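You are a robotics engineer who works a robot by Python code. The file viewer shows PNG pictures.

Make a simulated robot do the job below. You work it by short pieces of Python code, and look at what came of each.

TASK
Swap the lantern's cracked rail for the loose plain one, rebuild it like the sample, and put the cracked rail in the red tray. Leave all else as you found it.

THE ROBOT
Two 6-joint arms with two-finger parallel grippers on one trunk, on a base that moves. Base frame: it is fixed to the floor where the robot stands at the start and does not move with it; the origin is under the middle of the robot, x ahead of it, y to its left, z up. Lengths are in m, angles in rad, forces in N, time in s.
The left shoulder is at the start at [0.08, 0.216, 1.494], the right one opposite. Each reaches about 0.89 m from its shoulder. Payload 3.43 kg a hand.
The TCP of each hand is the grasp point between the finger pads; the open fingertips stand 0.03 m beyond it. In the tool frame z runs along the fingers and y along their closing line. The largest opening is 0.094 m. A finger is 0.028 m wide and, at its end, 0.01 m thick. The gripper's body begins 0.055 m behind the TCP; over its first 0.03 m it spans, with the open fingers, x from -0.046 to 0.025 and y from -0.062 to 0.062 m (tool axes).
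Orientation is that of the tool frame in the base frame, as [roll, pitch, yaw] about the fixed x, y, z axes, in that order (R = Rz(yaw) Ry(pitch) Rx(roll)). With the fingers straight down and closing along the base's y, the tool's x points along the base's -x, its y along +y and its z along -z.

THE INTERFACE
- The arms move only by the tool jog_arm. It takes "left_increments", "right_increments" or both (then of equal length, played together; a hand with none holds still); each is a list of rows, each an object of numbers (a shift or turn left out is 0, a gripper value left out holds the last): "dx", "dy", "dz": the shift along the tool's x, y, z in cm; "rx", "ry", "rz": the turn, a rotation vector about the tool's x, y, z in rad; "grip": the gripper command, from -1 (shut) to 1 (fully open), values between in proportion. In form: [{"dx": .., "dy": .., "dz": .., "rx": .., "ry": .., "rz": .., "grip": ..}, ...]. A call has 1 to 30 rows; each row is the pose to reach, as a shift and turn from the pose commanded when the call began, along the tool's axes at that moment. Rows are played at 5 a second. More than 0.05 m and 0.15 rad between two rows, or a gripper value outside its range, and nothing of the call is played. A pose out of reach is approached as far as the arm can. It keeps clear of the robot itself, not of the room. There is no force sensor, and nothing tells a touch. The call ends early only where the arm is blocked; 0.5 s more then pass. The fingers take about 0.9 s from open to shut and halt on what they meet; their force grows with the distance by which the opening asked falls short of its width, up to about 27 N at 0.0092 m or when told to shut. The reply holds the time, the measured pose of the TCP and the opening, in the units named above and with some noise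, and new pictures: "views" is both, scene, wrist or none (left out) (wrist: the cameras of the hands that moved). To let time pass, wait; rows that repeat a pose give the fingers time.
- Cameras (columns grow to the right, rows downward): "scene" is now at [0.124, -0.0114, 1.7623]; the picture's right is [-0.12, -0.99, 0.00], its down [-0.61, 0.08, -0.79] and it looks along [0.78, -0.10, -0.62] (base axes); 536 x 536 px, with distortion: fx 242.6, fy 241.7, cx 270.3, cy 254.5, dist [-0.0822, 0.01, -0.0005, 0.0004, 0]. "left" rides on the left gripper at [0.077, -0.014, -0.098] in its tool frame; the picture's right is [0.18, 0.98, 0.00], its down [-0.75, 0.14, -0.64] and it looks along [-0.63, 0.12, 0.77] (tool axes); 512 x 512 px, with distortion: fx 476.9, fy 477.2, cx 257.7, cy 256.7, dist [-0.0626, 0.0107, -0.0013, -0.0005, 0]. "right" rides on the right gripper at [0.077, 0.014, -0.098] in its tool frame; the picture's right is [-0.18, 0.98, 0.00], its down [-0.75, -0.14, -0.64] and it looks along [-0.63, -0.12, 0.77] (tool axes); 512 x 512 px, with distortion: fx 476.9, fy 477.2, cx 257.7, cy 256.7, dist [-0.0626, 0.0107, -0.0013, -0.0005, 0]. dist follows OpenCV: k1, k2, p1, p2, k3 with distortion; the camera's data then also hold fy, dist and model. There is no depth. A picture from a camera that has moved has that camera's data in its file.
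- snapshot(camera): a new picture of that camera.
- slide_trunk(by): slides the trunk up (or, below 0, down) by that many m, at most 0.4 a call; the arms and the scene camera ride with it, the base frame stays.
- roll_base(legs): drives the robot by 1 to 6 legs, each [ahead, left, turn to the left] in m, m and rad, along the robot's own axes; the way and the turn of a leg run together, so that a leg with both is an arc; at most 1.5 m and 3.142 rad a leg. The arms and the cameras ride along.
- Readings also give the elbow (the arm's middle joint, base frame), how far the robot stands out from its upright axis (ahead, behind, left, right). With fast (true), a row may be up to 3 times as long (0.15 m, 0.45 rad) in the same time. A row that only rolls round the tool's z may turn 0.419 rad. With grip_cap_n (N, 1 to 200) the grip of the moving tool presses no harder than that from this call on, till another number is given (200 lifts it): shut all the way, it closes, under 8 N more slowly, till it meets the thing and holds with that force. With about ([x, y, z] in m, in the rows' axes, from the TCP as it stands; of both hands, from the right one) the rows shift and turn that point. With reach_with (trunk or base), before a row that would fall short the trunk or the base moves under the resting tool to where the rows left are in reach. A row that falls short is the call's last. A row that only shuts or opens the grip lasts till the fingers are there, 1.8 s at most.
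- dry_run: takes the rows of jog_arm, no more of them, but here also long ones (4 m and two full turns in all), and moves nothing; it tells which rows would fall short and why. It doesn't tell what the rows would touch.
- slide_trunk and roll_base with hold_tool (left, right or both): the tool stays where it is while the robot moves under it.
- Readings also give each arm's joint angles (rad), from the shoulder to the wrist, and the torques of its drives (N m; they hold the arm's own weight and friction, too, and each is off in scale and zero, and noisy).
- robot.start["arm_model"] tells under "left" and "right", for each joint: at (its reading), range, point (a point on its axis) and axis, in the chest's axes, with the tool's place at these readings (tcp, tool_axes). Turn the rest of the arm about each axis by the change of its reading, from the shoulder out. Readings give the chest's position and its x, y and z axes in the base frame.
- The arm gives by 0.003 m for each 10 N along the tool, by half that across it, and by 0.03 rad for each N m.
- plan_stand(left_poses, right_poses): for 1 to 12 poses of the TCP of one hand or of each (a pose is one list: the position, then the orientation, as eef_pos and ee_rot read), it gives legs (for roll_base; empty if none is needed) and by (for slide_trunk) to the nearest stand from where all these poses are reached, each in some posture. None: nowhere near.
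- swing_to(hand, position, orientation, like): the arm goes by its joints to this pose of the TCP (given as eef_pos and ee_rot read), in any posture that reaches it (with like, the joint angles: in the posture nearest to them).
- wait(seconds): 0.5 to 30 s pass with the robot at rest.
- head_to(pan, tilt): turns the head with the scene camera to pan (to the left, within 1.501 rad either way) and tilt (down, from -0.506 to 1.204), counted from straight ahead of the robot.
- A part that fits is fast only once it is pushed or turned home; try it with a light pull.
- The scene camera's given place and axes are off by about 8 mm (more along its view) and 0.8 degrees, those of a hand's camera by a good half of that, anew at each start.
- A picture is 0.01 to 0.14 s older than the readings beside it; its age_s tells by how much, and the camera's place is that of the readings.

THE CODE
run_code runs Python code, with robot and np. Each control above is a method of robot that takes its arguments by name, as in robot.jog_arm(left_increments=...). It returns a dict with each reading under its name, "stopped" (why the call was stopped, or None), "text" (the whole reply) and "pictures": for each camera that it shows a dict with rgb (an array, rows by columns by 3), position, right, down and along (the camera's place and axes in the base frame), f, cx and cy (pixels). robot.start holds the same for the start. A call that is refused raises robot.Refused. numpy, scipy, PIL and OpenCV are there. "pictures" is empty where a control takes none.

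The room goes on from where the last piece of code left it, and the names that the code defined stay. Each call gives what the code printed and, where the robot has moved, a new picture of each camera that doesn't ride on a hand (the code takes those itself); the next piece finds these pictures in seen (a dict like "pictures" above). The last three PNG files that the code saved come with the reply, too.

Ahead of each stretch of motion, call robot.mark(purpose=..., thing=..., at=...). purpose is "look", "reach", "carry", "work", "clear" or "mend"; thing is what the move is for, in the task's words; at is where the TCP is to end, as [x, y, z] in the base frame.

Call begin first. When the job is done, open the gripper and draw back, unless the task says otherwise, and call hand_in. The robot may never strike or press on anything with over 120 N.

Request:
begin()

```text
The code runs in /workdir/runs/start0.
t: 0.0
left_eef_pos: [0.3161, 0.2276, 1.0195]
left_ee_rot: [-3.141, 0.001, 3.14]
left_finger_gap: 0.0941
left_joint angles: [0.052, -0.298, 0.0, 2.262, 0.002, -1.962, -0.052]
left_joint torques: [-0.27, 3.18, -0.11, 6.58, 0.03, -0.05, -0.01]
left_elbow: [0.0065, 0.2115, 1.1374]
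right_eef_pos: [0.5203, -0.1085, 1.0565]
right_ee_rot: [3.141, 0.0, 3.141]
right_finger_gap: 0.094
right_joint angles: [-0.239, 0.321, 0.0, 1.682, 0.0, -2.004, 0.239]
right_joint torques: [-0.94, 13.73, -0.82, 7.0, -0.08, 0.02, 0.01]
right_elbow: [0.2265, -0.1815, 1.1601]
trunk travel left (down, up): [-0.825, 0.015]
robot x, y, heading: [0.0013, 0.0001, -0.002]
stands out: [0.568, 0.332, 0.305, 0.304]
chest position: [0.0004, -0.0004, 1.4937]
chest axes: [[1.0, 0.0, -0.0002], [0.0, 1.0, 0.0], [0.0002, 0.0, 1.0]]
head pan, tilt: [-0.122, 0.667]
at 0 s; pictures: scene
```

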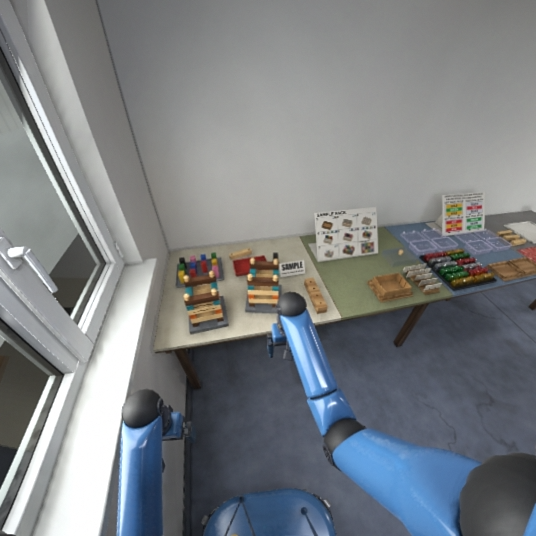

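```python
from PIL import Image
import cv2, json
print(robot.start.keys())
p=robot.start['pictures']['scene']
print({k:v for k,v in p.items() if k!='rgb'})
def save(rgb,name,box=None,s=1):
    im=Image.fromarray(np.asarray(rgb).astype(np.uint8))
    if box: im=im.crop(box)
    if s!=1: im=im.resize((int(im.width*s),int(im.height*s)),Image.BICUBIC)
    im.save(name)
save(p['rgb'],'a.png',(150,220,350,360),5)
save(p['rgb'],'b.png',(300,180,536,320),4)
print(robot.start['arm_model'])
print(robot.start['text'])
```

```text
dict_keys(['stopped', 'text', 't', 'left_eef_pos', 'left_ee_rot', 'left_finger_gap', 'left_joint angles', 'left_joint torques', 'left_elbow', 'right_eef_pos', 'right_ee_rot', 'right_finger_gap', 'right_joint angles', 'right_joint torques', 'right_elbow', 'trunk travel left (down, up)', 'robot x, y, heading', 'stands out', 'chest position', 'chest axes', 'head pan, tilt', 'pictures', 'arm_model'])
{'position': array([ 0.124 , -0.0114,  1.7623]), 'right': array([-0.1214, -0.9926,  0.    ]), 'down': array([-0.6144,  0.0751, -0.7854]), 'along': array([ 0.7796, -0.0954, -0.619 ]), 'f': 242.6, 'cx': 270.3, 'cy': 254.5, 'fy': 241.7, 'dist': array([-0.0822,  0.01  , -0.0005,  0.0004,  0.    ]), 'model': 'radial', 'age_s': 0.036}
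{'left': {'at': [0.05288, -0.29897, 0.0, 2.26247, 0.00087, -1.96245, -0.05201], 'range': [[-1.8675, 1.8675], [-1.15192, 2.16421], [0.0, 0.0], [0.03491, 2.56563], [-2.86234, 2.86234], [-2.00713, 2.00713], [-3.00197, 3.00197]], 'point': [[0.0797, 0.2156, 0.1021], [0.0797, 0.2156, 0.0002], [0.0478, 0.2139, -0.1037], [0.0085, 0.2118, -0.357], [0.1164, 0.2175, -0.3523], [0.3156, 0.2281, -0.2696], [0.3157, 0.228, -0.3396]], 'axis': [[-0.0002, 0.0, 1.0], [0.0529, -0.9986, 0.0], [0.0, 0.0, 0.0], [0.0529, -0.9986, 0.0], [-0.9225, -0.0488, -0.3829], [0.0525, -0.9986, 0.0008], [-0.0014, 0.0007, 1.0]], 'slides': [False, False, False, False, False, False, False], 'tcp': [0.3159, 0.2279, -0.4746], 'tool_axes': [[-1.0, -0.0006, -0.0014], [-0.0006, 1.0, -0.0007], [0.0014, -0.0007, -1.0]]}, 'right': {'at': [-0.23946, 0.32132, 0.0, 1.6818, 0.0, -2.00294, 0.23928], 'range': [[-1.8675, 1.8675], [-1.15192, 2.16421], [0.0, 0.0], [0.03491, 2.56563], [-2.86234, 2.86234], [-2.00713, 2.00713], [-3.00197, 3.00197]], 'point': [[0.0797, -0.2157, 0.1021], [0.0797, -0.2157, 0.0002], [0.1131, -0.2075, -0.1029], [0.2251, -0.1802, -0.332], [0.3298, -0.1546, -0.323], [0.5203, -0.1081, -0.2325], [0.5203, -0.1081, -0.3025]], 'axis': [[0.0002, 0.0, -1.0], [0.2371, -0.9715, 0.0], [0.0, 0.0, 0.0], [0.2371, -0.9715, 0.0], [0.8821, 0.2153, 0.4191], [0.2371, -0.9715, 0.0001], [0.0003, 0.0, -1.0]], 'slides': [False, False, False, False, False, False, False], 'tcp': [0.5203, -0.1081, -0.4375], 'tool_axes': [[-1.0, 0.0, -0.0003], [0.0, 1.0, 0.0], [0.0003, 0.0, -1.0]]}}
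t: 0.0
left_eef_pos: [0.3161, 0.2276, 1.0195]
left_ee_rot: [-3.141, 0.001, 3.14]
left_finger_gap: 0.0941
left_joint angles: [0.052, -0.298, 0.0, 2.262, 0.002, -1.962, -0.052]
left_joint torques: [-0.27, 3.18, -0.11, 6.58, 0.03, -0.05, -0.01]
left_elbow: [0.0065, 0.2115, 1.1374]
right_eef_pos: [0.5203, -0.1085, 1.0565]
right_ee_rot: [3.141, 0.0, 3.141]
right_finger_gap: 0.094
right_joint angles: [-0.239, 0.321, 0.0, 1.682, 0.0, -2.004, 0.239]
right_joint torques: [-0.94, 13.73, -0.82, 7.0, -0.08, 0.02, 0.01]
right_elbow: [0.2265, -0.1815, 1.1601]
trunk travel left (down, up): [-0.825, 0.015]
robot x, y, heading: [0.0013, 0.0001, -0.002]
stands out: [0.568, 0.332, 0.305, 0.304]
chest position: [0.0004, -0.0004, 1.4937]
chest axes: [[1.0, 0.0, -0.0002], [0.0, 1.0, 0.0], [0.0002, 0.0, 1.0]]
head pan, tilt: [-0.122, 0.667]
at 0 s; pictures: a.png, b.png
```

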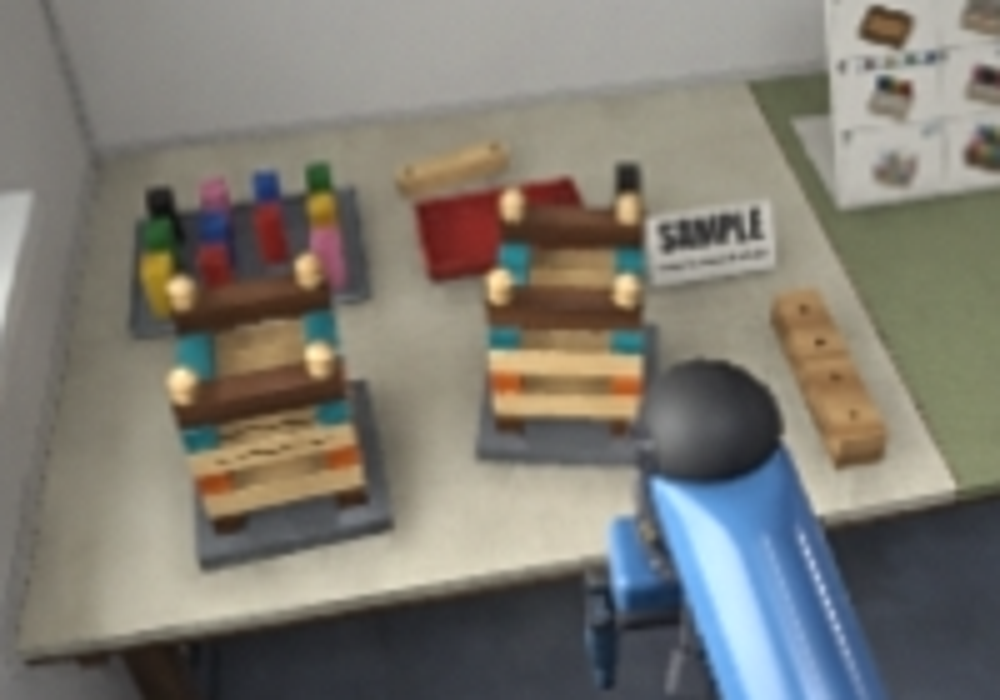

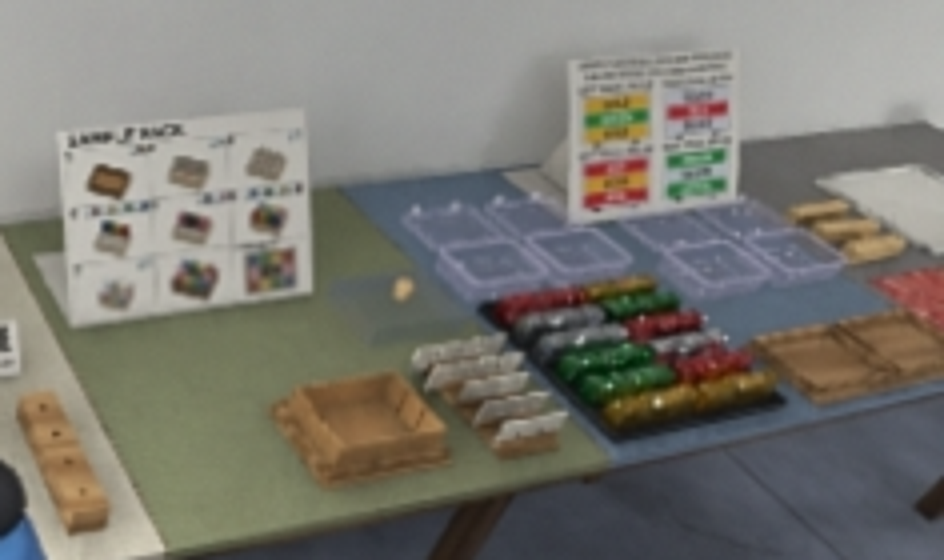

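```python
from scipy.spatial.transform import Rotation as Rot
def Kof(p): return np.array([[p['f'],0,p['cx']],[0,p['fy'],p['cy']],[0,0,1.]])
def Rc(p):
    M=np.array([p['right'],p['down'],p['along']]).T
    U,_,Vt=np.linalg.svd(M); return U@Vt
def ray(p,u,v):
    n=cv2.undistortPointsIter(np.array([[[u,v]]],float),Kof(p),np.array(p['dist'],float),None,None,(3,100,1e-9))[0,0]
    d=Rc(p)@np.array([n[0],n[1],1.]); return np.array(p['position'],float),d/np.linalg.norm(d)
def hit(p,u,v,z):
    o,d=ray(p,u,v); return o+d*(z-o[2])/d[2]
def proj(p,X):
    X=np.atleast_2d(np.array(X,float)); c=(X-p['position'])@Rc(p)
    uv,_=cv2.projectPoints(c,np.zeros(3),np.zeros(3),Kof(p),np.array(p['dist'],float)); return uv[:,0,:]
def tri(obs):
    A=np.zeros((3,3));b=np.zeros(3)
    for p,u,v in obs:
        o,d=ray(p,u,v);M=np.eye(3)-np.outer(d,d);A+=M;b+=M@o
    X=np.linalg.solve(A,b)
    return X,[np.round(proj(p,X)[0]-[u,v],1) for p,u,v in obs]
np.set_printoptions(precision=4,suppress=True,linewidth=160)
S0=robot.start['pictures']['scene']
rl=robot.snapshot(camera='left'); rr=robot.snapshot(camera='right')
L0=rl['pictures']['left'];R0=rr['pictures']['right']
save(L0['rgb'],'a.png');save(R0['rgb'],'b.png')
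for z in (0.7,0.75,0.8,0.85,0.9):
    print(z,[hit(S0,*uv,z)[:2] for uv in [(155,351),(340,319),(169,251),(300,236),(190,333),(228,325),(246,311)]])
print('legs',hit(S0,196,388,0),hit(S0,398,346,0))
```

```text
0.7 [array([0.7832, 0.4657]), array([ 0.8628, -0.4763]), array([1.5929, 0.5557]), array([ 1.6673, -0.435 ]), array([0.8699, 0.308 ]), array([0.8984, 0.1155]), array([0.9797, 0.0181])]
0.75 [array([0.7522, 0.4432]), array([ 0.828 , -0.4545]), array([1.5237, 0.529 ]), array([ 1.5947, -0.4151]), array([0.8348, 0.293 ]), array([0.8619, 0.1096]), array([0.9394, 0.0167])]
0.8 [array([0.7212, 0.4207]), array([ 0.7932, -0.4326]), array([1.4546, 0.5023]), array([ 1.522 , -0.3951]), array([0.7997, 0.278 ]), array([0.8255, 0.1036]), array([0.8992, 0.0153])]
0.85 [array([0.6901, 0.3983]), array([ 0.7584, -0.4107]), array([1.3854, 0.4756]), array([ 1.4494, -0.3752]), array([0.7646, 0.2629]), array([0.789 , 0.0976]), array([0.8589, 0.0139])]
0.9 [array([0.6591, 0.3758]), array([ 0.7237, -0.3888]), array([1.3163, 0.4489]), array([ 1.3768, -0.3553]), array([0.7295, 0.2479]), array([0.7526, 0.0916]), array([0.8186, 0.0125])]
legs [0.8937 0.4217 0.    ] [ 1.0214 -1.1653  0.    ]
at 0 s; pictures: a.png, b.png
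```

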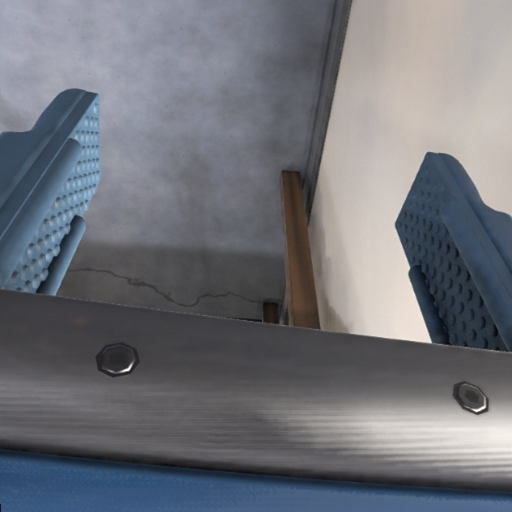

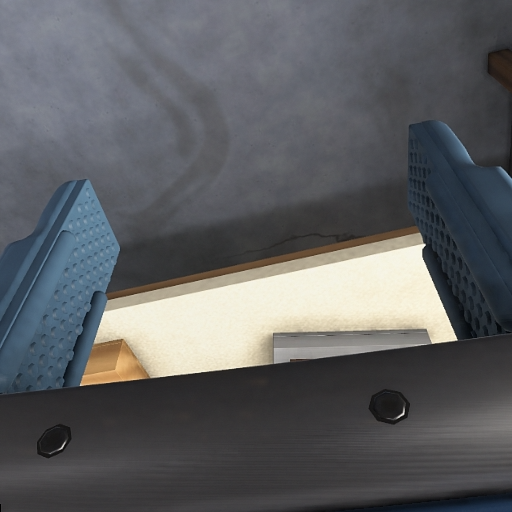

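```python
print(tri([(S0,245.4,311.8),(R0,428,331)]))
for z in (0.7,0.75,0.8,0.85,0.9):
    print(z,[hit(R0,*uv,z)[:2] for uv in [(108,310),(420,245),(274,334),(428,331),(123,340)]], [hit(S0,*uv,z)[:2] for uv in [(155,351),(340,318),(245.4,311.8),(317,313)]])
save(R0['rgb'],'a.png',(60,200,460,400),3)
```

```text
(array([0.9051, 0.0235, 0.7806]), [array([-0.8,  0.9]), array([-3.4,  3.6])])
0.7 [array([ 0.8725, -0.3832]), array([0.8337, 0.0359]), array([ 0.9623, -0.1662]), array([0.9977, 0.0531]), array([ 0.9363, -0.3858])] [array([0.7832, 0.4657]), array([ 0.8691, -0.4786]), array([0.9746, 0.0216]), array([ 0.9183, -0.3647])]
0.75 [array([ 0.8252, -0.3512]), array([0.7907, 0.0217]), array([ 0.9051, -0.1581]), array([0.9366, 0.037 ]), array([ 0.8819, -0.3535])] [array([0.7522, 0.4432]), array([ 0.834 , -0.4566]), array([0.9345, 0.02  ]), array([ 0.8809, -0.3481])]
0.8 [array([ 0.7779, -0.3192]), array([0.7477, 0.0075]), array([ 0.8479, -0.15  ]), array([0.8755, 0.0209]), array([ 0.8276, -0.3212])] [array([0.7212, 0.4207]), array([ 0.7989, -0.4346]), array([0.8945, 0.0185]), array([ 0.8435, -0.3315])]
0.85 [array([ 0.7306, -0.2872]), array([ 0.7046, -0.0066]), array([ 0.7907, -0.1419]), array([0.8144, 0.0049]), array([ 0.7733, -0.2889])] [array([0.6901, 0.3983]), array([ 0.7639, -0.4126]), array([0.8545, 0.0169]), array([ 0.8061, -0.3148])]
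0.9 [array([ 0.6833, -0.2552]), array([ 0.6616, -0.0208]), array([ 0.7335, -0.1338]), array([ 0.7533, -0.0112]), array([ 0.719 , -0.2566])] [array([0.6591, 0.3758]), array([ 0.7288, -0.3906]), array([0.8144, 0.0154]), array([ 0.7687, -0.2982])]
at 0 s; pictures: a.png
```

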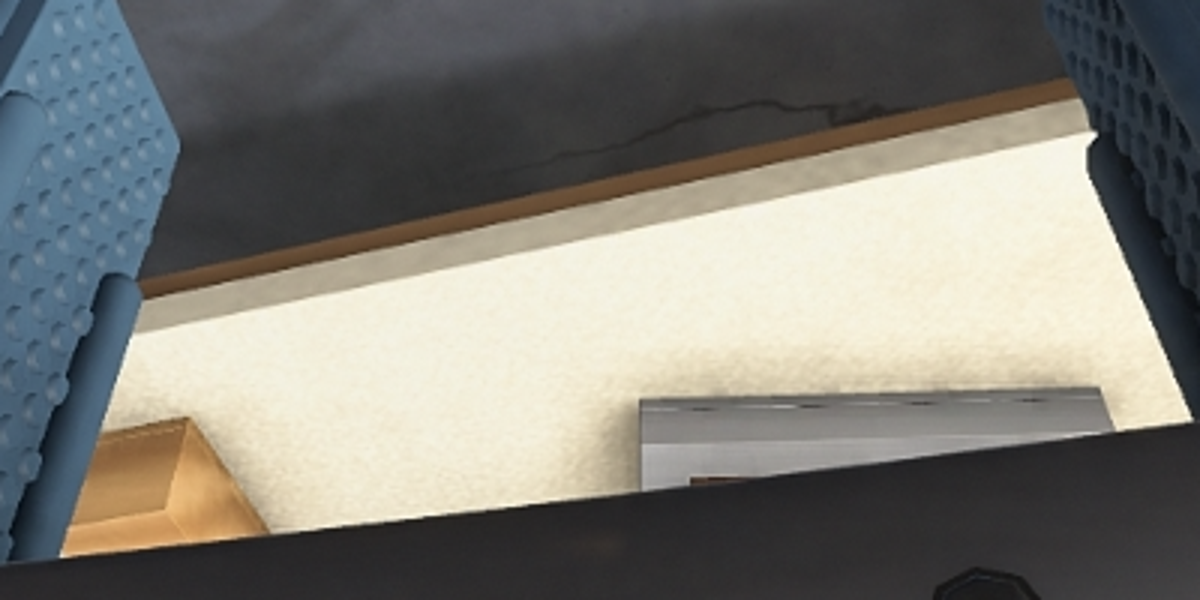

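```python
def c5(u,v): return (150+u/5-0.4,220+v/5-0.4)
for n,uv in dict(pFL=(200,568),pFR=(392,528),pBR=(362,385),sFL=(477,459),sBR=(657,330),railL=(400,185),railR=(508,155),trayFL=(432,280),trayBL=(415,210),trayBR=(578,182),blkF=(860,462),blkB=(795,305),sign1=(655,288),sign2=(775,268),pegFL=(130,335),pegFR=(370,298),pegBR=(355,190),tabFL=(20,657),tabFR=(958,492),tabBL=(95,160),tabBR=(750,80)).items():
    print(n,hit(S0,*c5(*uv),0.77))
for z in (0.88,0.92,0.96):
    print(z,[hit(S0,*c5(*uv),z)[:2] for uv in [(181,293), (308,270), (183,385), (320,358),(512,205), (628,208), (500,287), (626,290)]])
AM=robot.start['arm_model']
def fk(h,q,full=False):
    m=AM[h];R=np.eye(3);t=np.zeros(3);pts=[]
    for i in range(7):
        a=np.array(m['axis'][i]);pt=np.array(m['point'][i])
        pts.append(R@pt+t)
        if np.linalg.norm(a)<.5: continue
        Ri=Rot.from_rotvec(a/np.linalg.norm(a)*(q[i]-m['at'][i])).as_matrix()
        t=t+R@(pt-Ri@pt);R=R@Ri
    P=R@np.array(m['tcp'])+t;T=R@np.array(m['tool_axes']).T
    return (P,T,np.array(pts)) if full else (P,T)
print(fk('left',robot.start['left_joint angles']))
print(robot.plan_stand(left_poses=[[0.92,0.22,0.95,np.pi,0,np.pi]],right_poses=[[1.38,0.03,0.79,np.pi,0,np.pi]]))
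```

```text
pFL [0.8198 0.2888 0.77  ]
pFR [0.8462 0.1072 0.77  ]
pBR [1.037  0.1416 0.77  ]
sFL [0.9213 0.0213 0.77  ]
sBR [ 1.0816 -0.1899  0.77  ]
railL [1.384  0.1031 0.77  ]
railR [ 1.4318 -0.0415  0.77  ]
trayFL [1.1961 0.0635 0.77  ]
trayBL [1.33   0.0835 0.77  ]
trayBR [ 1.362  -0.1292  0.77  ]
blkF [ 0.8691 -0.3665  0.77  ]
blkB [ 1.1019 -0.3559  0.77  ]
sign1 [ 1.1505 -0.1983  0.77  ]
sign2 [ 1.1672 -0.3473  0.77  ]
pegFL [1.1436 0.4102 0.77  ]
pegFR [1.1736 0.1364 0.77  ]
pegBR [1.3805 0.1616 0.77  ]
tabFL [0.7403 0.4406 0.77  ]
tabFR [ 0.8192 -0.4538  0.77  ]
tabBL [1.4894 0.5197 0.77  ]
tabBR [ 1.5712 -0.4053  0.77  ]
0.88 [array([1.0879, 0.32  ]), array([1.1087, 0.1878]), array([0.9552, 0.299 ]), array([0.9766, 0.1673]), array([ 1.1919, -0.037 ]), array([ 1.1706, -0.1675]), array([ 1.0579, -0.0159]), array([ 1.0374, -0.1469])]
0.92 [array([1.0442, 0.305 ]), array([1.064 , 0.1787]), array([0.9175, 0.2849]), array([0.9379, 0.1592]), array([ 1.1435, -0.0359]), array([ 1.1232, -0.1604]), array([ 1.0155, -0.0157]), array([ 0.996 , -0.1408])]
0.96 [array([1.0005, 0.29  ]), array([1.0194, 0.1697]), array([0.8798, 0.2709]), array([0.8993, 0.1511]), array([ 1.0951, -0.0347]), array([ 1.0757, -0.1533]), array([ 0.9732, -0.0155]), array([ 0.9546, -0.1346])]
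(array([ 0.3164,  0.2275, -0.4745]), array([[-1.    ,  0.0007,  0.0024],
       [ 0.0007,  1.    , -0.0017],
       [-0.0024, -0.0017, -1.    ]]))
{'stopped': None, 'text': 'legs: None\nby: None', 'legs': None, 'by': None, 'pictures': {}}
at 0 s; pictures: scene
```

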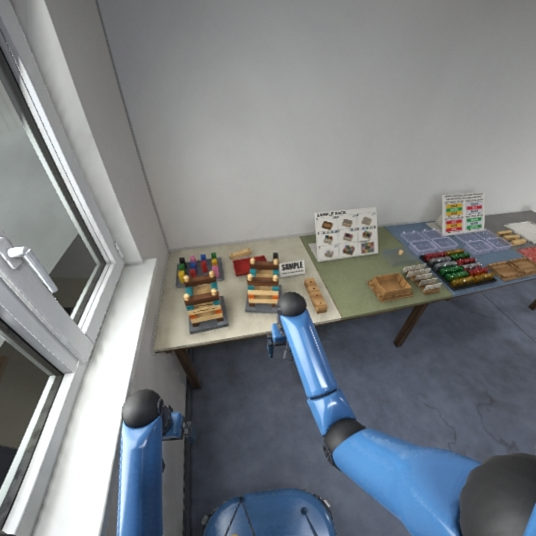

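```python
robot.mark(purpose='look',thing='lantern',at=[0.5203,-0.1085,1.0565])
r=robot.head_to(pan=0.0,tilt=1.05)
S1=r['pictures']['scene']
print({k:v for k,v in S1.items() if k!='rgb'})
save(S1['rgb'],'a.png',None,2)
```

```text
{'position': array([0.1017, 0.0002, 1.7301]), 'right': array([ 0.0011, -1.    ,  0.    ]), 'down': array([-0.868 , -0.001 , -0.4967]), 'along': array([ 0.4967,  0.0005, -0.868 ]), 'f': 242.6, 'cx': 270.3, 'cy': 254.5, 'fy': 241.7, 'dist': array([-0.0822,  0.01  , -0.0005,  0.0004,  0.    ]), 'model': 'radial', 'age_s': 0.032}
at 1 s; pictures: scene, a.png
```

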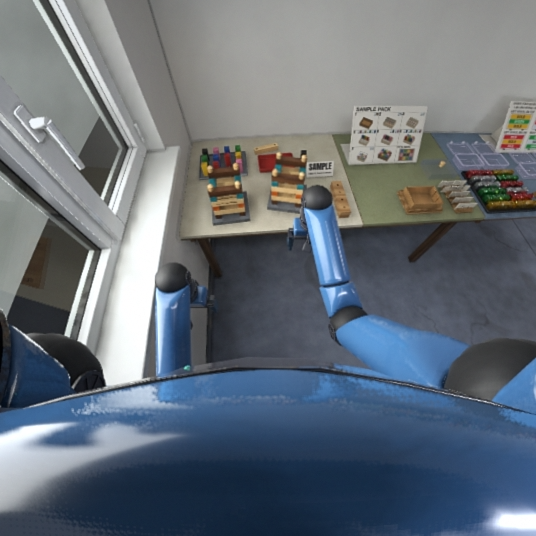

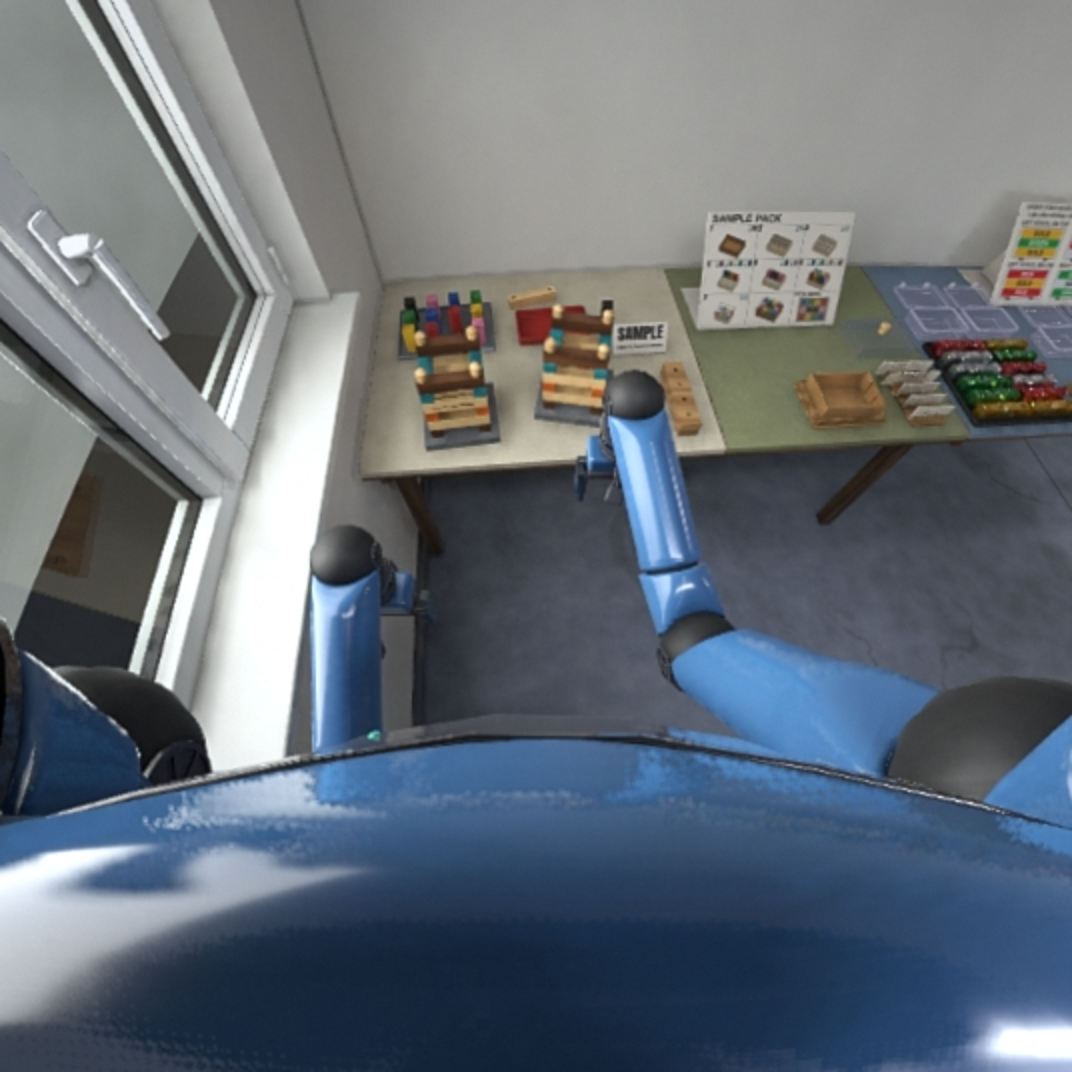

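```python
print('wall floor',hit(S1,214,245,0),hit(S1,212.5,355,0), hit(S0,192,400,0),hit(S0,192,530,0))
for z in (0.8,0.9,1.0): print('sill',z,hit(S1,179,147,z),hit(S1,142,375,z))
print('edge',hit(S1,181,239,.77),hit(S1,362,226,.77),hit(S1,483,219,.77))
print('leg',hit(S1,218,277,0))
from scipy.optimize import least_squares
def ik(h,P,T,q0=None,multi=False):
    m=AM[h];idx=[0,1,3,4,5,6];lo=np.array([m['range'][i][0] for i in idx]);hi=np.array([m['range'][i][1] for i in idx])
    def f(x):
        q=np.zeros(7);q[idx]=x;p,R=fk(h,q)
        return np.r_[(p-P)*5,Rot.from_matrix(R@T.T).as_rotvec()]
    starts=[np.array(q0 if q0 is not None else [0,0.5,0,1.0,0,-1.5,0])[idx]]
    if multi: starts+=[np.array([0,0.5,1.0,0,-1.5,a]) for a in (-2,2)]
    best=None
    for x0 in starts:
        s=least_squares(f,np.clip(x0,lo+1e-3,hi-1e-3),bounds=(lo,hi),xtol=1e-6,ftol=1e-8,max_nfev=60)
        if best is None or s.cost<best.cost: best=s
        if s.cost<1e-8: break
    q=np.zeros(7);q[idx]=best.x
    return q,np.sqrt(2*best.cost)
def Rtool(yaw=0.,tilt=0.,roll=0.):
    # yaw: heading of the hand's forward (-x tool); tilt>0: fingers lean forward
    return Rot.from_euler('z',yaw).as_matrix()@Rot.from_euler('x',roll).as_matrix()@Rot.from_euler('y',-tilt).as_matrix()@np.diag([-1.,1,-1])
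def ikw(h,P,T,base,zc,q0=None):
    Rb=Rot.from_euler('z',base[2]).as_matrix()
    return ik(h,Rb.T@(np.array(P)-[base[0],base[1],zc]),Rb.T@T,q0,True)
print(Rtool(0,0.3)[:,2])
# reach map: horizontal distance vs depth below shoulder for tilts
for tilt in (0,0.25,0.5):
    print('tilt',tilt)
    for dz in (-0.25,-0.3,-0.35,-0.4,-0.45,-0.5,-0.55,-0.6,-0.65,-0.7):
        print('%5.2f'%dz,''.join('#' if ik('left',np.array([0.08+d,0.216,dz]),Rtool(0,tilt))[1]<2e-3 else '.' for d in np.arange(0.15,0.86,0.05)))
```

```text
wall floor [1.1839 0.4769 0.    ] [0.3072 0.3903 0.    ] [0.8136 0.4415 0.    ] [ 0.1564  0.3828 -0.    ]
sill 0.8 [1.3983 0.5639 0.8   ] [0.1368 0.4574 0.8   ]
sill 0.9 [1.2589 0.5033 0.9   ] [0.133  0.4082 0.9   ]
sill 1.0 [1.1195 0.4427 1.    ] [0.1293 0.3591 1.    ]
edge [0.7364 0.4288 0.77  ] [ 0.8148 -0.4534  0.77  ] [ 0.8717 -1.1382  0.77  ]
leg [0.8873 0.4109 0.    ]
[ 0.2955  0.     -0.9553]
tilt 0
-0.25 ..........#....
-0.30 ..........#....
-0.35 .........##....
-0.40 ........###....
-0.45 #.....####.....
-0.50 ##########.....
-0.55 #########......
-0.60 #########......
-0.65 ########.......
-0.70 #######........
tilt 0.25
-0.25 ..........##...
-0.30 .........###...
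-0.35 .......#####...
-0.40 ..##########...
-0.45 ###########....
-0.50 ###########....
-0.55 ##########.....
-0.60 ##########.....
-0.65 #########......
-0.70 ########.......
tilt 0.5
-0.25 ........#####..
-0.30 .....########..
-0.35 ....#########..
-0.40 ..##########...
-0.45 ############...
-0.50 ############...
-0.55 ###########....
-0.60 ##########.....
-0.65 #########......
-0.70 ########.......
at 1 s; pictures: none, as the robot has not moved
```

```python
from scipy.spatial.transform import Slerp
ST={'r':r}
def upd(r):
    if 'left_eef_pos' in r: ST['r']=r
    return r
def meas(h,r=None):
    r=r or ST['r']; return np.array(r[h+'_eef_pos'],float),Rot.from_euler('xyz',r[h+'_ee_rot']).as_matrix()
CMD={h:meas(h) for h in('left','right')}
def sync():
    for h in CMD: CMD[h]=meas(h)
def rowsfor(h,poses):
    P0,R0=CMD[h];rows=[]
    for P,R,g in poses:
        d=R0.T@(np.array(P)-P0)*100;w=Rot.from_matrix(R0.T@R).as_rotvec()
        row=dict(dx=float(d[0]),dy=float(d[1]),dz=float(d[2]),rx=float(w[0]),ry=float(w[1]),rz=float(w[2]))
        if g is not None: row['grip']=float(np.clip(g,-1,1))
        rows.append(row)
    return rows
def G(w): return 2*w/0.094-1
def path(h,wps,v=0.2,w=0.6,blend=0.03,n=None,start=None):
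    """wps: list of (P,R,grip or None[,speed]); smooth rows at 5 Hz"""
    P0,R0=start or CMD[h]
    Ps=[P0]+[np.array(x[0],float) for x in wps];Rs=[R0]
    for x in wps: Rs.append(Rs[-1] if x[1] is None else x[1])
    gs=[x[2] if len(x)>2 else None for x in wps];vs=[x[3] if len(x)>3 else v for x in wps]
    L=[np.linalg.norm(Ps[i+1]-Ps[i]) for i in range(len(wps))]
    A=[Rot.from_matrix(Rs[i].T@Rs[i+1]).magnitude() for i in range(len(wps))]
    Tt=np.array([max(L[i]/vs[i],A[i]/w,1e-3) for i in range(len(wps))]);tk=np.r_[0,np.cumsum(Tt)]
    sl=Slerp(tk,Rot.from_matrix(Rs));Pa=np.array(Ps)
    lin=lambda t:np.array([np.interp(t,tk,Pa[:,k]) for k in range(3)])
    def pos(t):
        for i in range(1,len(wps)):
            b=min(blend,0.45*L[i-1],0.45*L[i])
            if b<1e-4: continue
            ta=tk[i]-Tt[i-1]*b/L[i-1];tb=tk[i]+Tt[i]*b/L[i]
            if ta<t<tb:
                s=0.5*(t-ta)/(tk[i]-ta) if t<tk[i] else 0.5+0.5*(t-tk[i])/(tb-tk[i])
                return (1-s)**2*lin(ta)+2*s*(1-s)*Pa[i]+s*s*lin(tb)
        return lin(t)
    N=n or max(1,int(np.ceil(tk[-1]/0.2))+1)
    wt=np.ones(N)
    if N>=3: wt[0]=wt[-1]=0.5
    ts=np.cumsum(wt)/wt.sum()*tk[-1];ts[-1]=tk[-1]
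    out=[]
    for t in ts:
        i=min(np.searchsorted(tk,t-1e-9)-1,len(wps)-1);out.append((pos(t),sl(min(t,tk[-1])).as_matrix(),gs[max(i,0)]))
    return out
def play(paths,views='none',**kw):
    n=max(len(p) for p in paths.values())
    paths={h:list(p)+[p[-1]]*(n-len(p)) for h,p in paths.items()}
    for k in range(0,n,30):
        a={h+'_increments':rowsfor(h,p[k:k+30]) for h,p in paths.items()}
        r=upd(robot.jog_arm(views=views if k+30>=n else 'none',**a,**kw))
        for h,p in paths.items(): CMD[h]=(np.array(p[k:k+30][-1][0]),p[k:k+30][-1][1])
        if r['stopped']:
            print('STOPPED',r['stopped']);print(r['text']);break
    for h in paths:
        P,R=meas(h);print(h,'t=%.1f'%r['t'],'at',P,'err mm',(P-CMD[h][0])*1000,'rot',Rot.from_matrix(R@CMD[h][1].T).as_rotvec(),'gap',r[h+'_finger_gap'])
    return r
def go(h,wps,v=0.2,w=0.6,blend=0.03,views='none',**kw): return play({h:path(h,wps,v,w,blend)},views,**kw)
def dry(h,poses):
    step=max(1,int(np.ceil(len(poses)/30)));pp=poses[::-1][::step][::-1]
    print(robot.dry_run(**{h+'_increments':rowsfor(h,pp)})['text'])
def snap(c):
    r=robot.snapshot(camera=c);upd(r);return r['pictures'][c]
pp=path('right',[([0.34,-0.15,1.07],Rtool(0.1,0.25))])
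dry('right',pp)
```

```text
every row is in reach
at 1 s; pictures: scene
```

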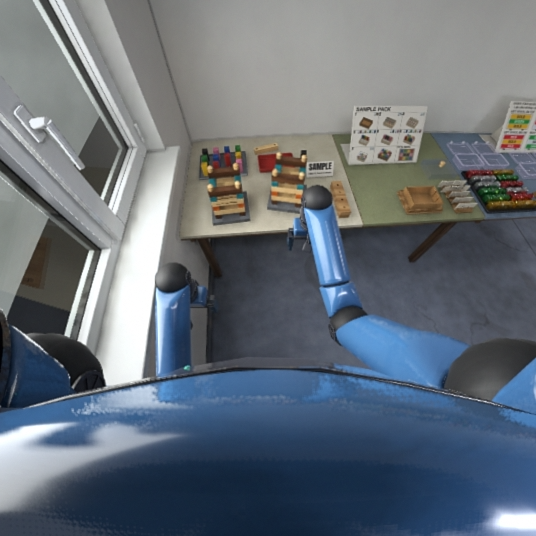

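```python
pl=path('left',[([0.32,0.17,1.075],Rtool(0.0,0.35))],n=6)
pr=path('right',[([0.35,-0.14,1.075],Rtool(0.0,0.35))],n=6)
print(robot.dry_run(left_increments=rowsfor('left',pl),right_increments=rowsfor('right',pr))['text'])
robot.mark(purpose='reach',thing='lantern',at=[0.785,0.22,1.075])
r=play({'left':pl,'right':pr})
La=snap('left');Ra=snap('right');Sa=snap('scene')
r=upd(robot.roll_base(legs=[[0.48,0.0,0.09]]));print(r['text'])
sync()
S2=r['pictures']['scene'];L2=snap('left');R2=snap('right')
def rot180(p,name,s=2,box=None):
    im=Image.fromarray(np.asarray(p['rgb']).astype(np.uint8)).resize((512*s,512*s),Image.BICUBIC).rotate(180);im.save(name)
save(L2['rgb'],'a.png',None,2);save(R2['rgb'],'b.png',None,2);save(S2['rgb'],'c.png',(130,100,430,340),4)
```

```text
every row is in reach
left t=3.0 at [0.3205 0.1693 1.0741] err mm [ 0.5 -0.7 -0.9] rot [-0.0006 -0.      0.0014] gap 0.0941
right t=3.0 at [ 0.3518 -0.1397  1.0756] err mm [1.8 0.3 0.6] rot [0.0024 0.001  0.0003] gap 0.094
t: 7.3
left_eef_pos: [0.7829, 0.2191, 1.0754]
left_ee_rot: [-3.141, 0.35, -3.052]
left_finger_gap: 0.0941
left_joint angles: [-0.26, -0.443, 0.0, 2.505, -0.091, -1.723, 0.232]
left_joint torques: [-0.39, 0.57, -0.29, 6.87, -0.08, 0.45, 0.04]
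left_elbow: [0.4185, 0.2658, 1.1499]
right_eef_pos: [0.8406, -0.0871, 1.0758]
right_ee_rot: [3.138, 0.35, -3.053]
right_finger_gap: 0.094
right_joint angles: [-0.358, -0.318, 0.0, 2.424, -0.12, -1.777, 0.314]
right_joint torques: [-1.41, 1.91, -0.49, 7.26, -0.19, 0.55, 0.04]
right_elbow: [0.5084, -0.221, 1.1366]
trunk travel left (down, up): [-0.825, 0.015]
robot x, y, heading: [0.4842, 0.0207, 0.095]
stands out: [0.372, 0.366, 0.309, 0.311]
chest position: [0.4797, 0.0216, 1.4934]
chest axes: [[0.996, 0.0892, 0.0011], [-0.0892, 0.996, -0.0001], [-0.0011, 0.0, 1.0]]
head pan, tilt: [0.002, 1.051]
at 7 s; pictures: scene, a.png, b.png, c.png
```

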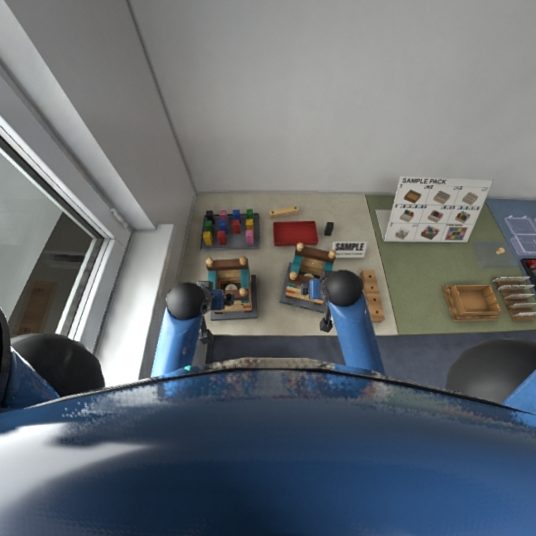

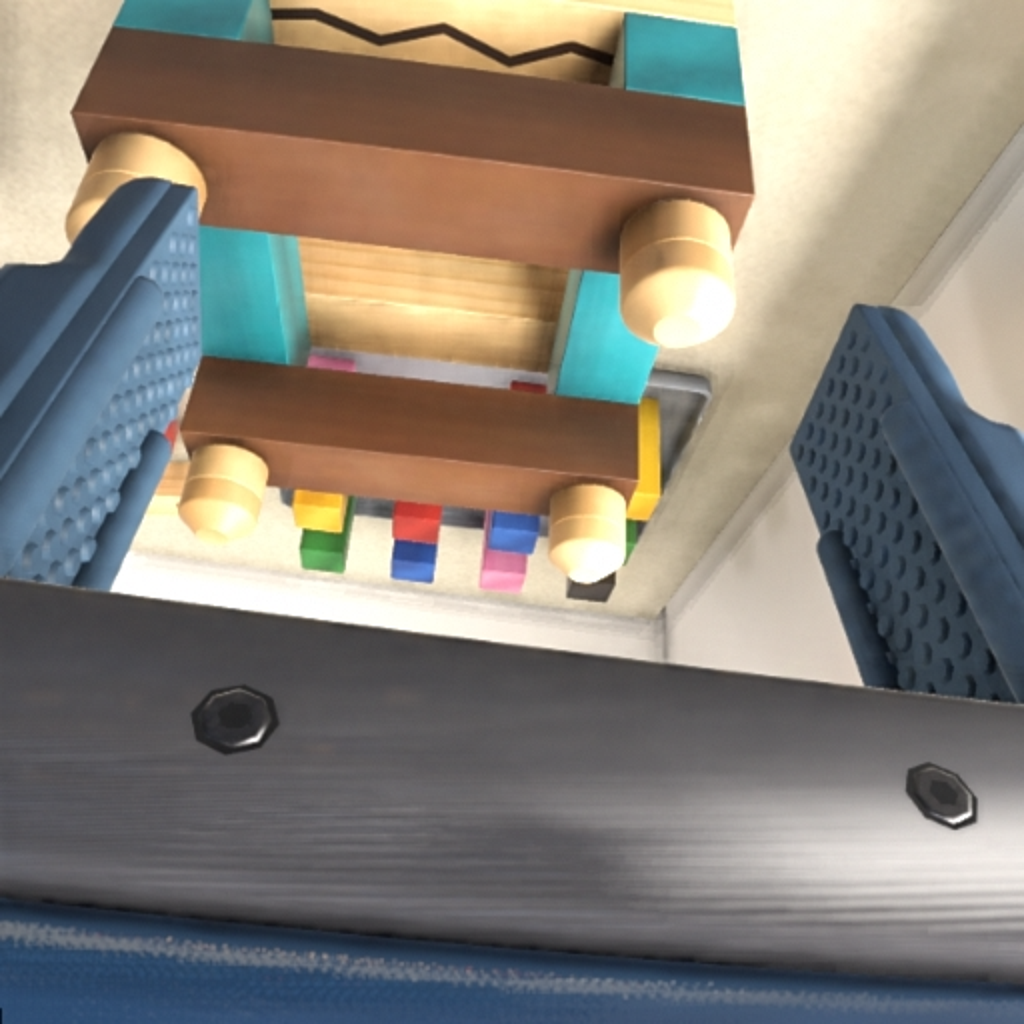

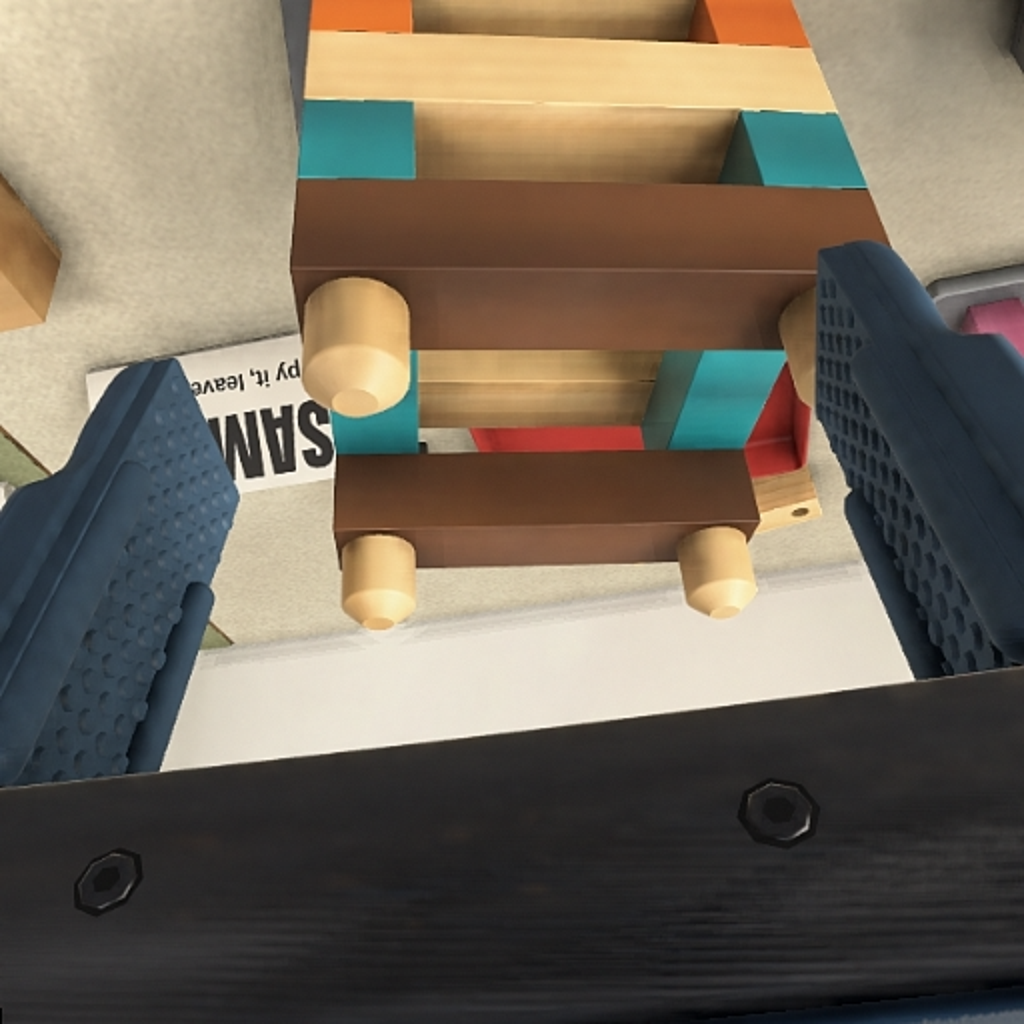

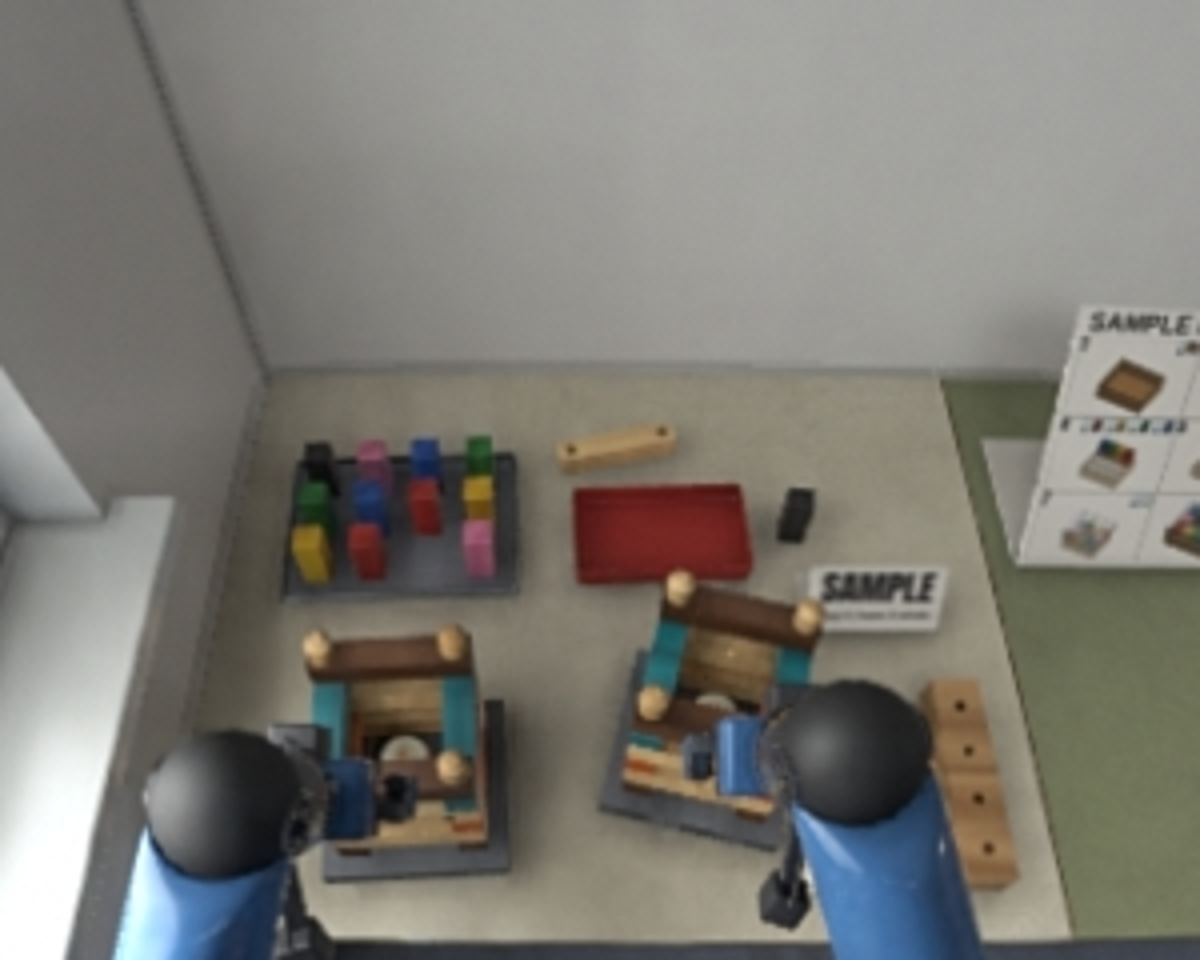

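```python
def c4(u,v): return (130+u/4-0.375,100+v/4-0.375)
def h2(u,v): return (u/2-0.25,v/2-0.25)
print('BL',tri([(S2,*c4(317,645)),(L2,*h2(587,570)),(S0,*c5(181,288))]))
print('BR',tri([(S2,*c4(452,638)),(L2,*h2(215,533)),(S0,*c5(308,265))]))
print('FL',tri([(L2,*h2(680,328)),(S0,*c5(183,380))]))
print('sBL',tri([(S2,*c4(680,585)),(R2,*h2(724,610)),(S0,*c5(512,200))]))
print('sBR',tri([(S2,*c4(807,612)),(R2,*h2(379,622)),(S0,*c5(628,203))]))
for n,a,b in [('trayFL',(578,584),(432,280)),('plateFL',(325,882),(200,568)),('plateFR',(509,872),(392,528)),('tabBR',(940,376),(750,80)),('tabFR',(1072,938),(958,492)),('tabBL',(268,372),(95,160)),('hole1',(960,706),(803,310)),('hole2',(968,750),(819,343)),('hole3',(978,798),(836,378)),('hole4',(988,848),(853,414)),('railhL',(571,449),(411,170)),('railhR',(662,432),(495,147))]:
    print(n,tri([(S2,*c4(*a)),(S0,*c5(*b))]))
save(S2['rgb'],'a.png',(190,190,300,330),8)
save(S0['rgb'],'b.png',(175,260,295,340),9)
save(Ra['rgb'],'c.png',None,2)
```

```text
BL (array([0.9583, 0.2801, 0.9954]), [array([-0.4, -0.8]), array([-9.7,  4.4]), array([-0.9,  1.6])])
BR (array([0.9752, 0.1615, 0.9974]), [array([ 0.3, -0.8]), array([-1.4,  5.3]), array([-0.1,  1.3])])
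FL (array([0.8308, 0.2582, 1.0056]), [array([-15.4,  16.5]), array([-1. ,  2.1])])
sBL (array([ 1.0338, -0.0314,  1.0142]), [array([ 0.2, -0.1]), array([-2.2,  2.6]), array([-0.4,  0.5])])
sBR (array([ 1.0177, -0.1434,  1.0129]), [array([ 0.7, -0.2]), array([1.5, 1. ]), array([-0.2,  0.4])])
trayFL (array([1.1548, 0.063 , 0.8079]), [array([0.5, 0. ]), array([-0.4,  0.1])])
plateFL (array([0.7988, 0.2803, 0.8001]), [array([0.2, 0. ]), array([-0.1,  0. ])])
plateFR (array([0.8268, 0.1046, 0.7965]), [array([0.2, 0. ]), array([-0.1,  0. ])])
tabBR (array([ 1.5421, -0.3935,  0.7874]), [array([ 0.9, -0.3]), array([-0.6,  0.3])])
tabFR (array([ 0.8092, -0.4466,  0.7837]), [array([ 0.3, -0. ]), array([-0.2,  0.1])])
tabBL (array([1.4643, 0.5078, 0.7875]), [array([-0.4, -0.1]), array([0.3, 0.1])])
hole1 (array([ 1.0246, -0.3375,  0.8391]), [array([ 0.3, -0.1]), array([-0.2,  0.1])])
hole2 (array([ 0.9786, -0.3431,  0.8343]), [array([ 0.4, -0.1]), array([-0.3,  0.1])])
hole3 (array([ 0.928 , -0.3476,  0.8343]), [array([ 0.4, -0.1]), array([-0.3,  0.1])])
hole4 (array([ 0.8769, -0.3507,  0.837 ]), [array([ 0.5, -0.1]), array([-0.3,  0.1])])
railhL (array([1.3197, 0.0846, 0.8427]), [array([0.7, 0. ]), array([-0.5,  0.1])])
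railhR (array([ 1.3603, -0.0211,  0.8379]), [array([ 0.6, -0.1]), array([-0.5,  0.1])])
at 7 s; pictures: a.png, b.png, c.png
```

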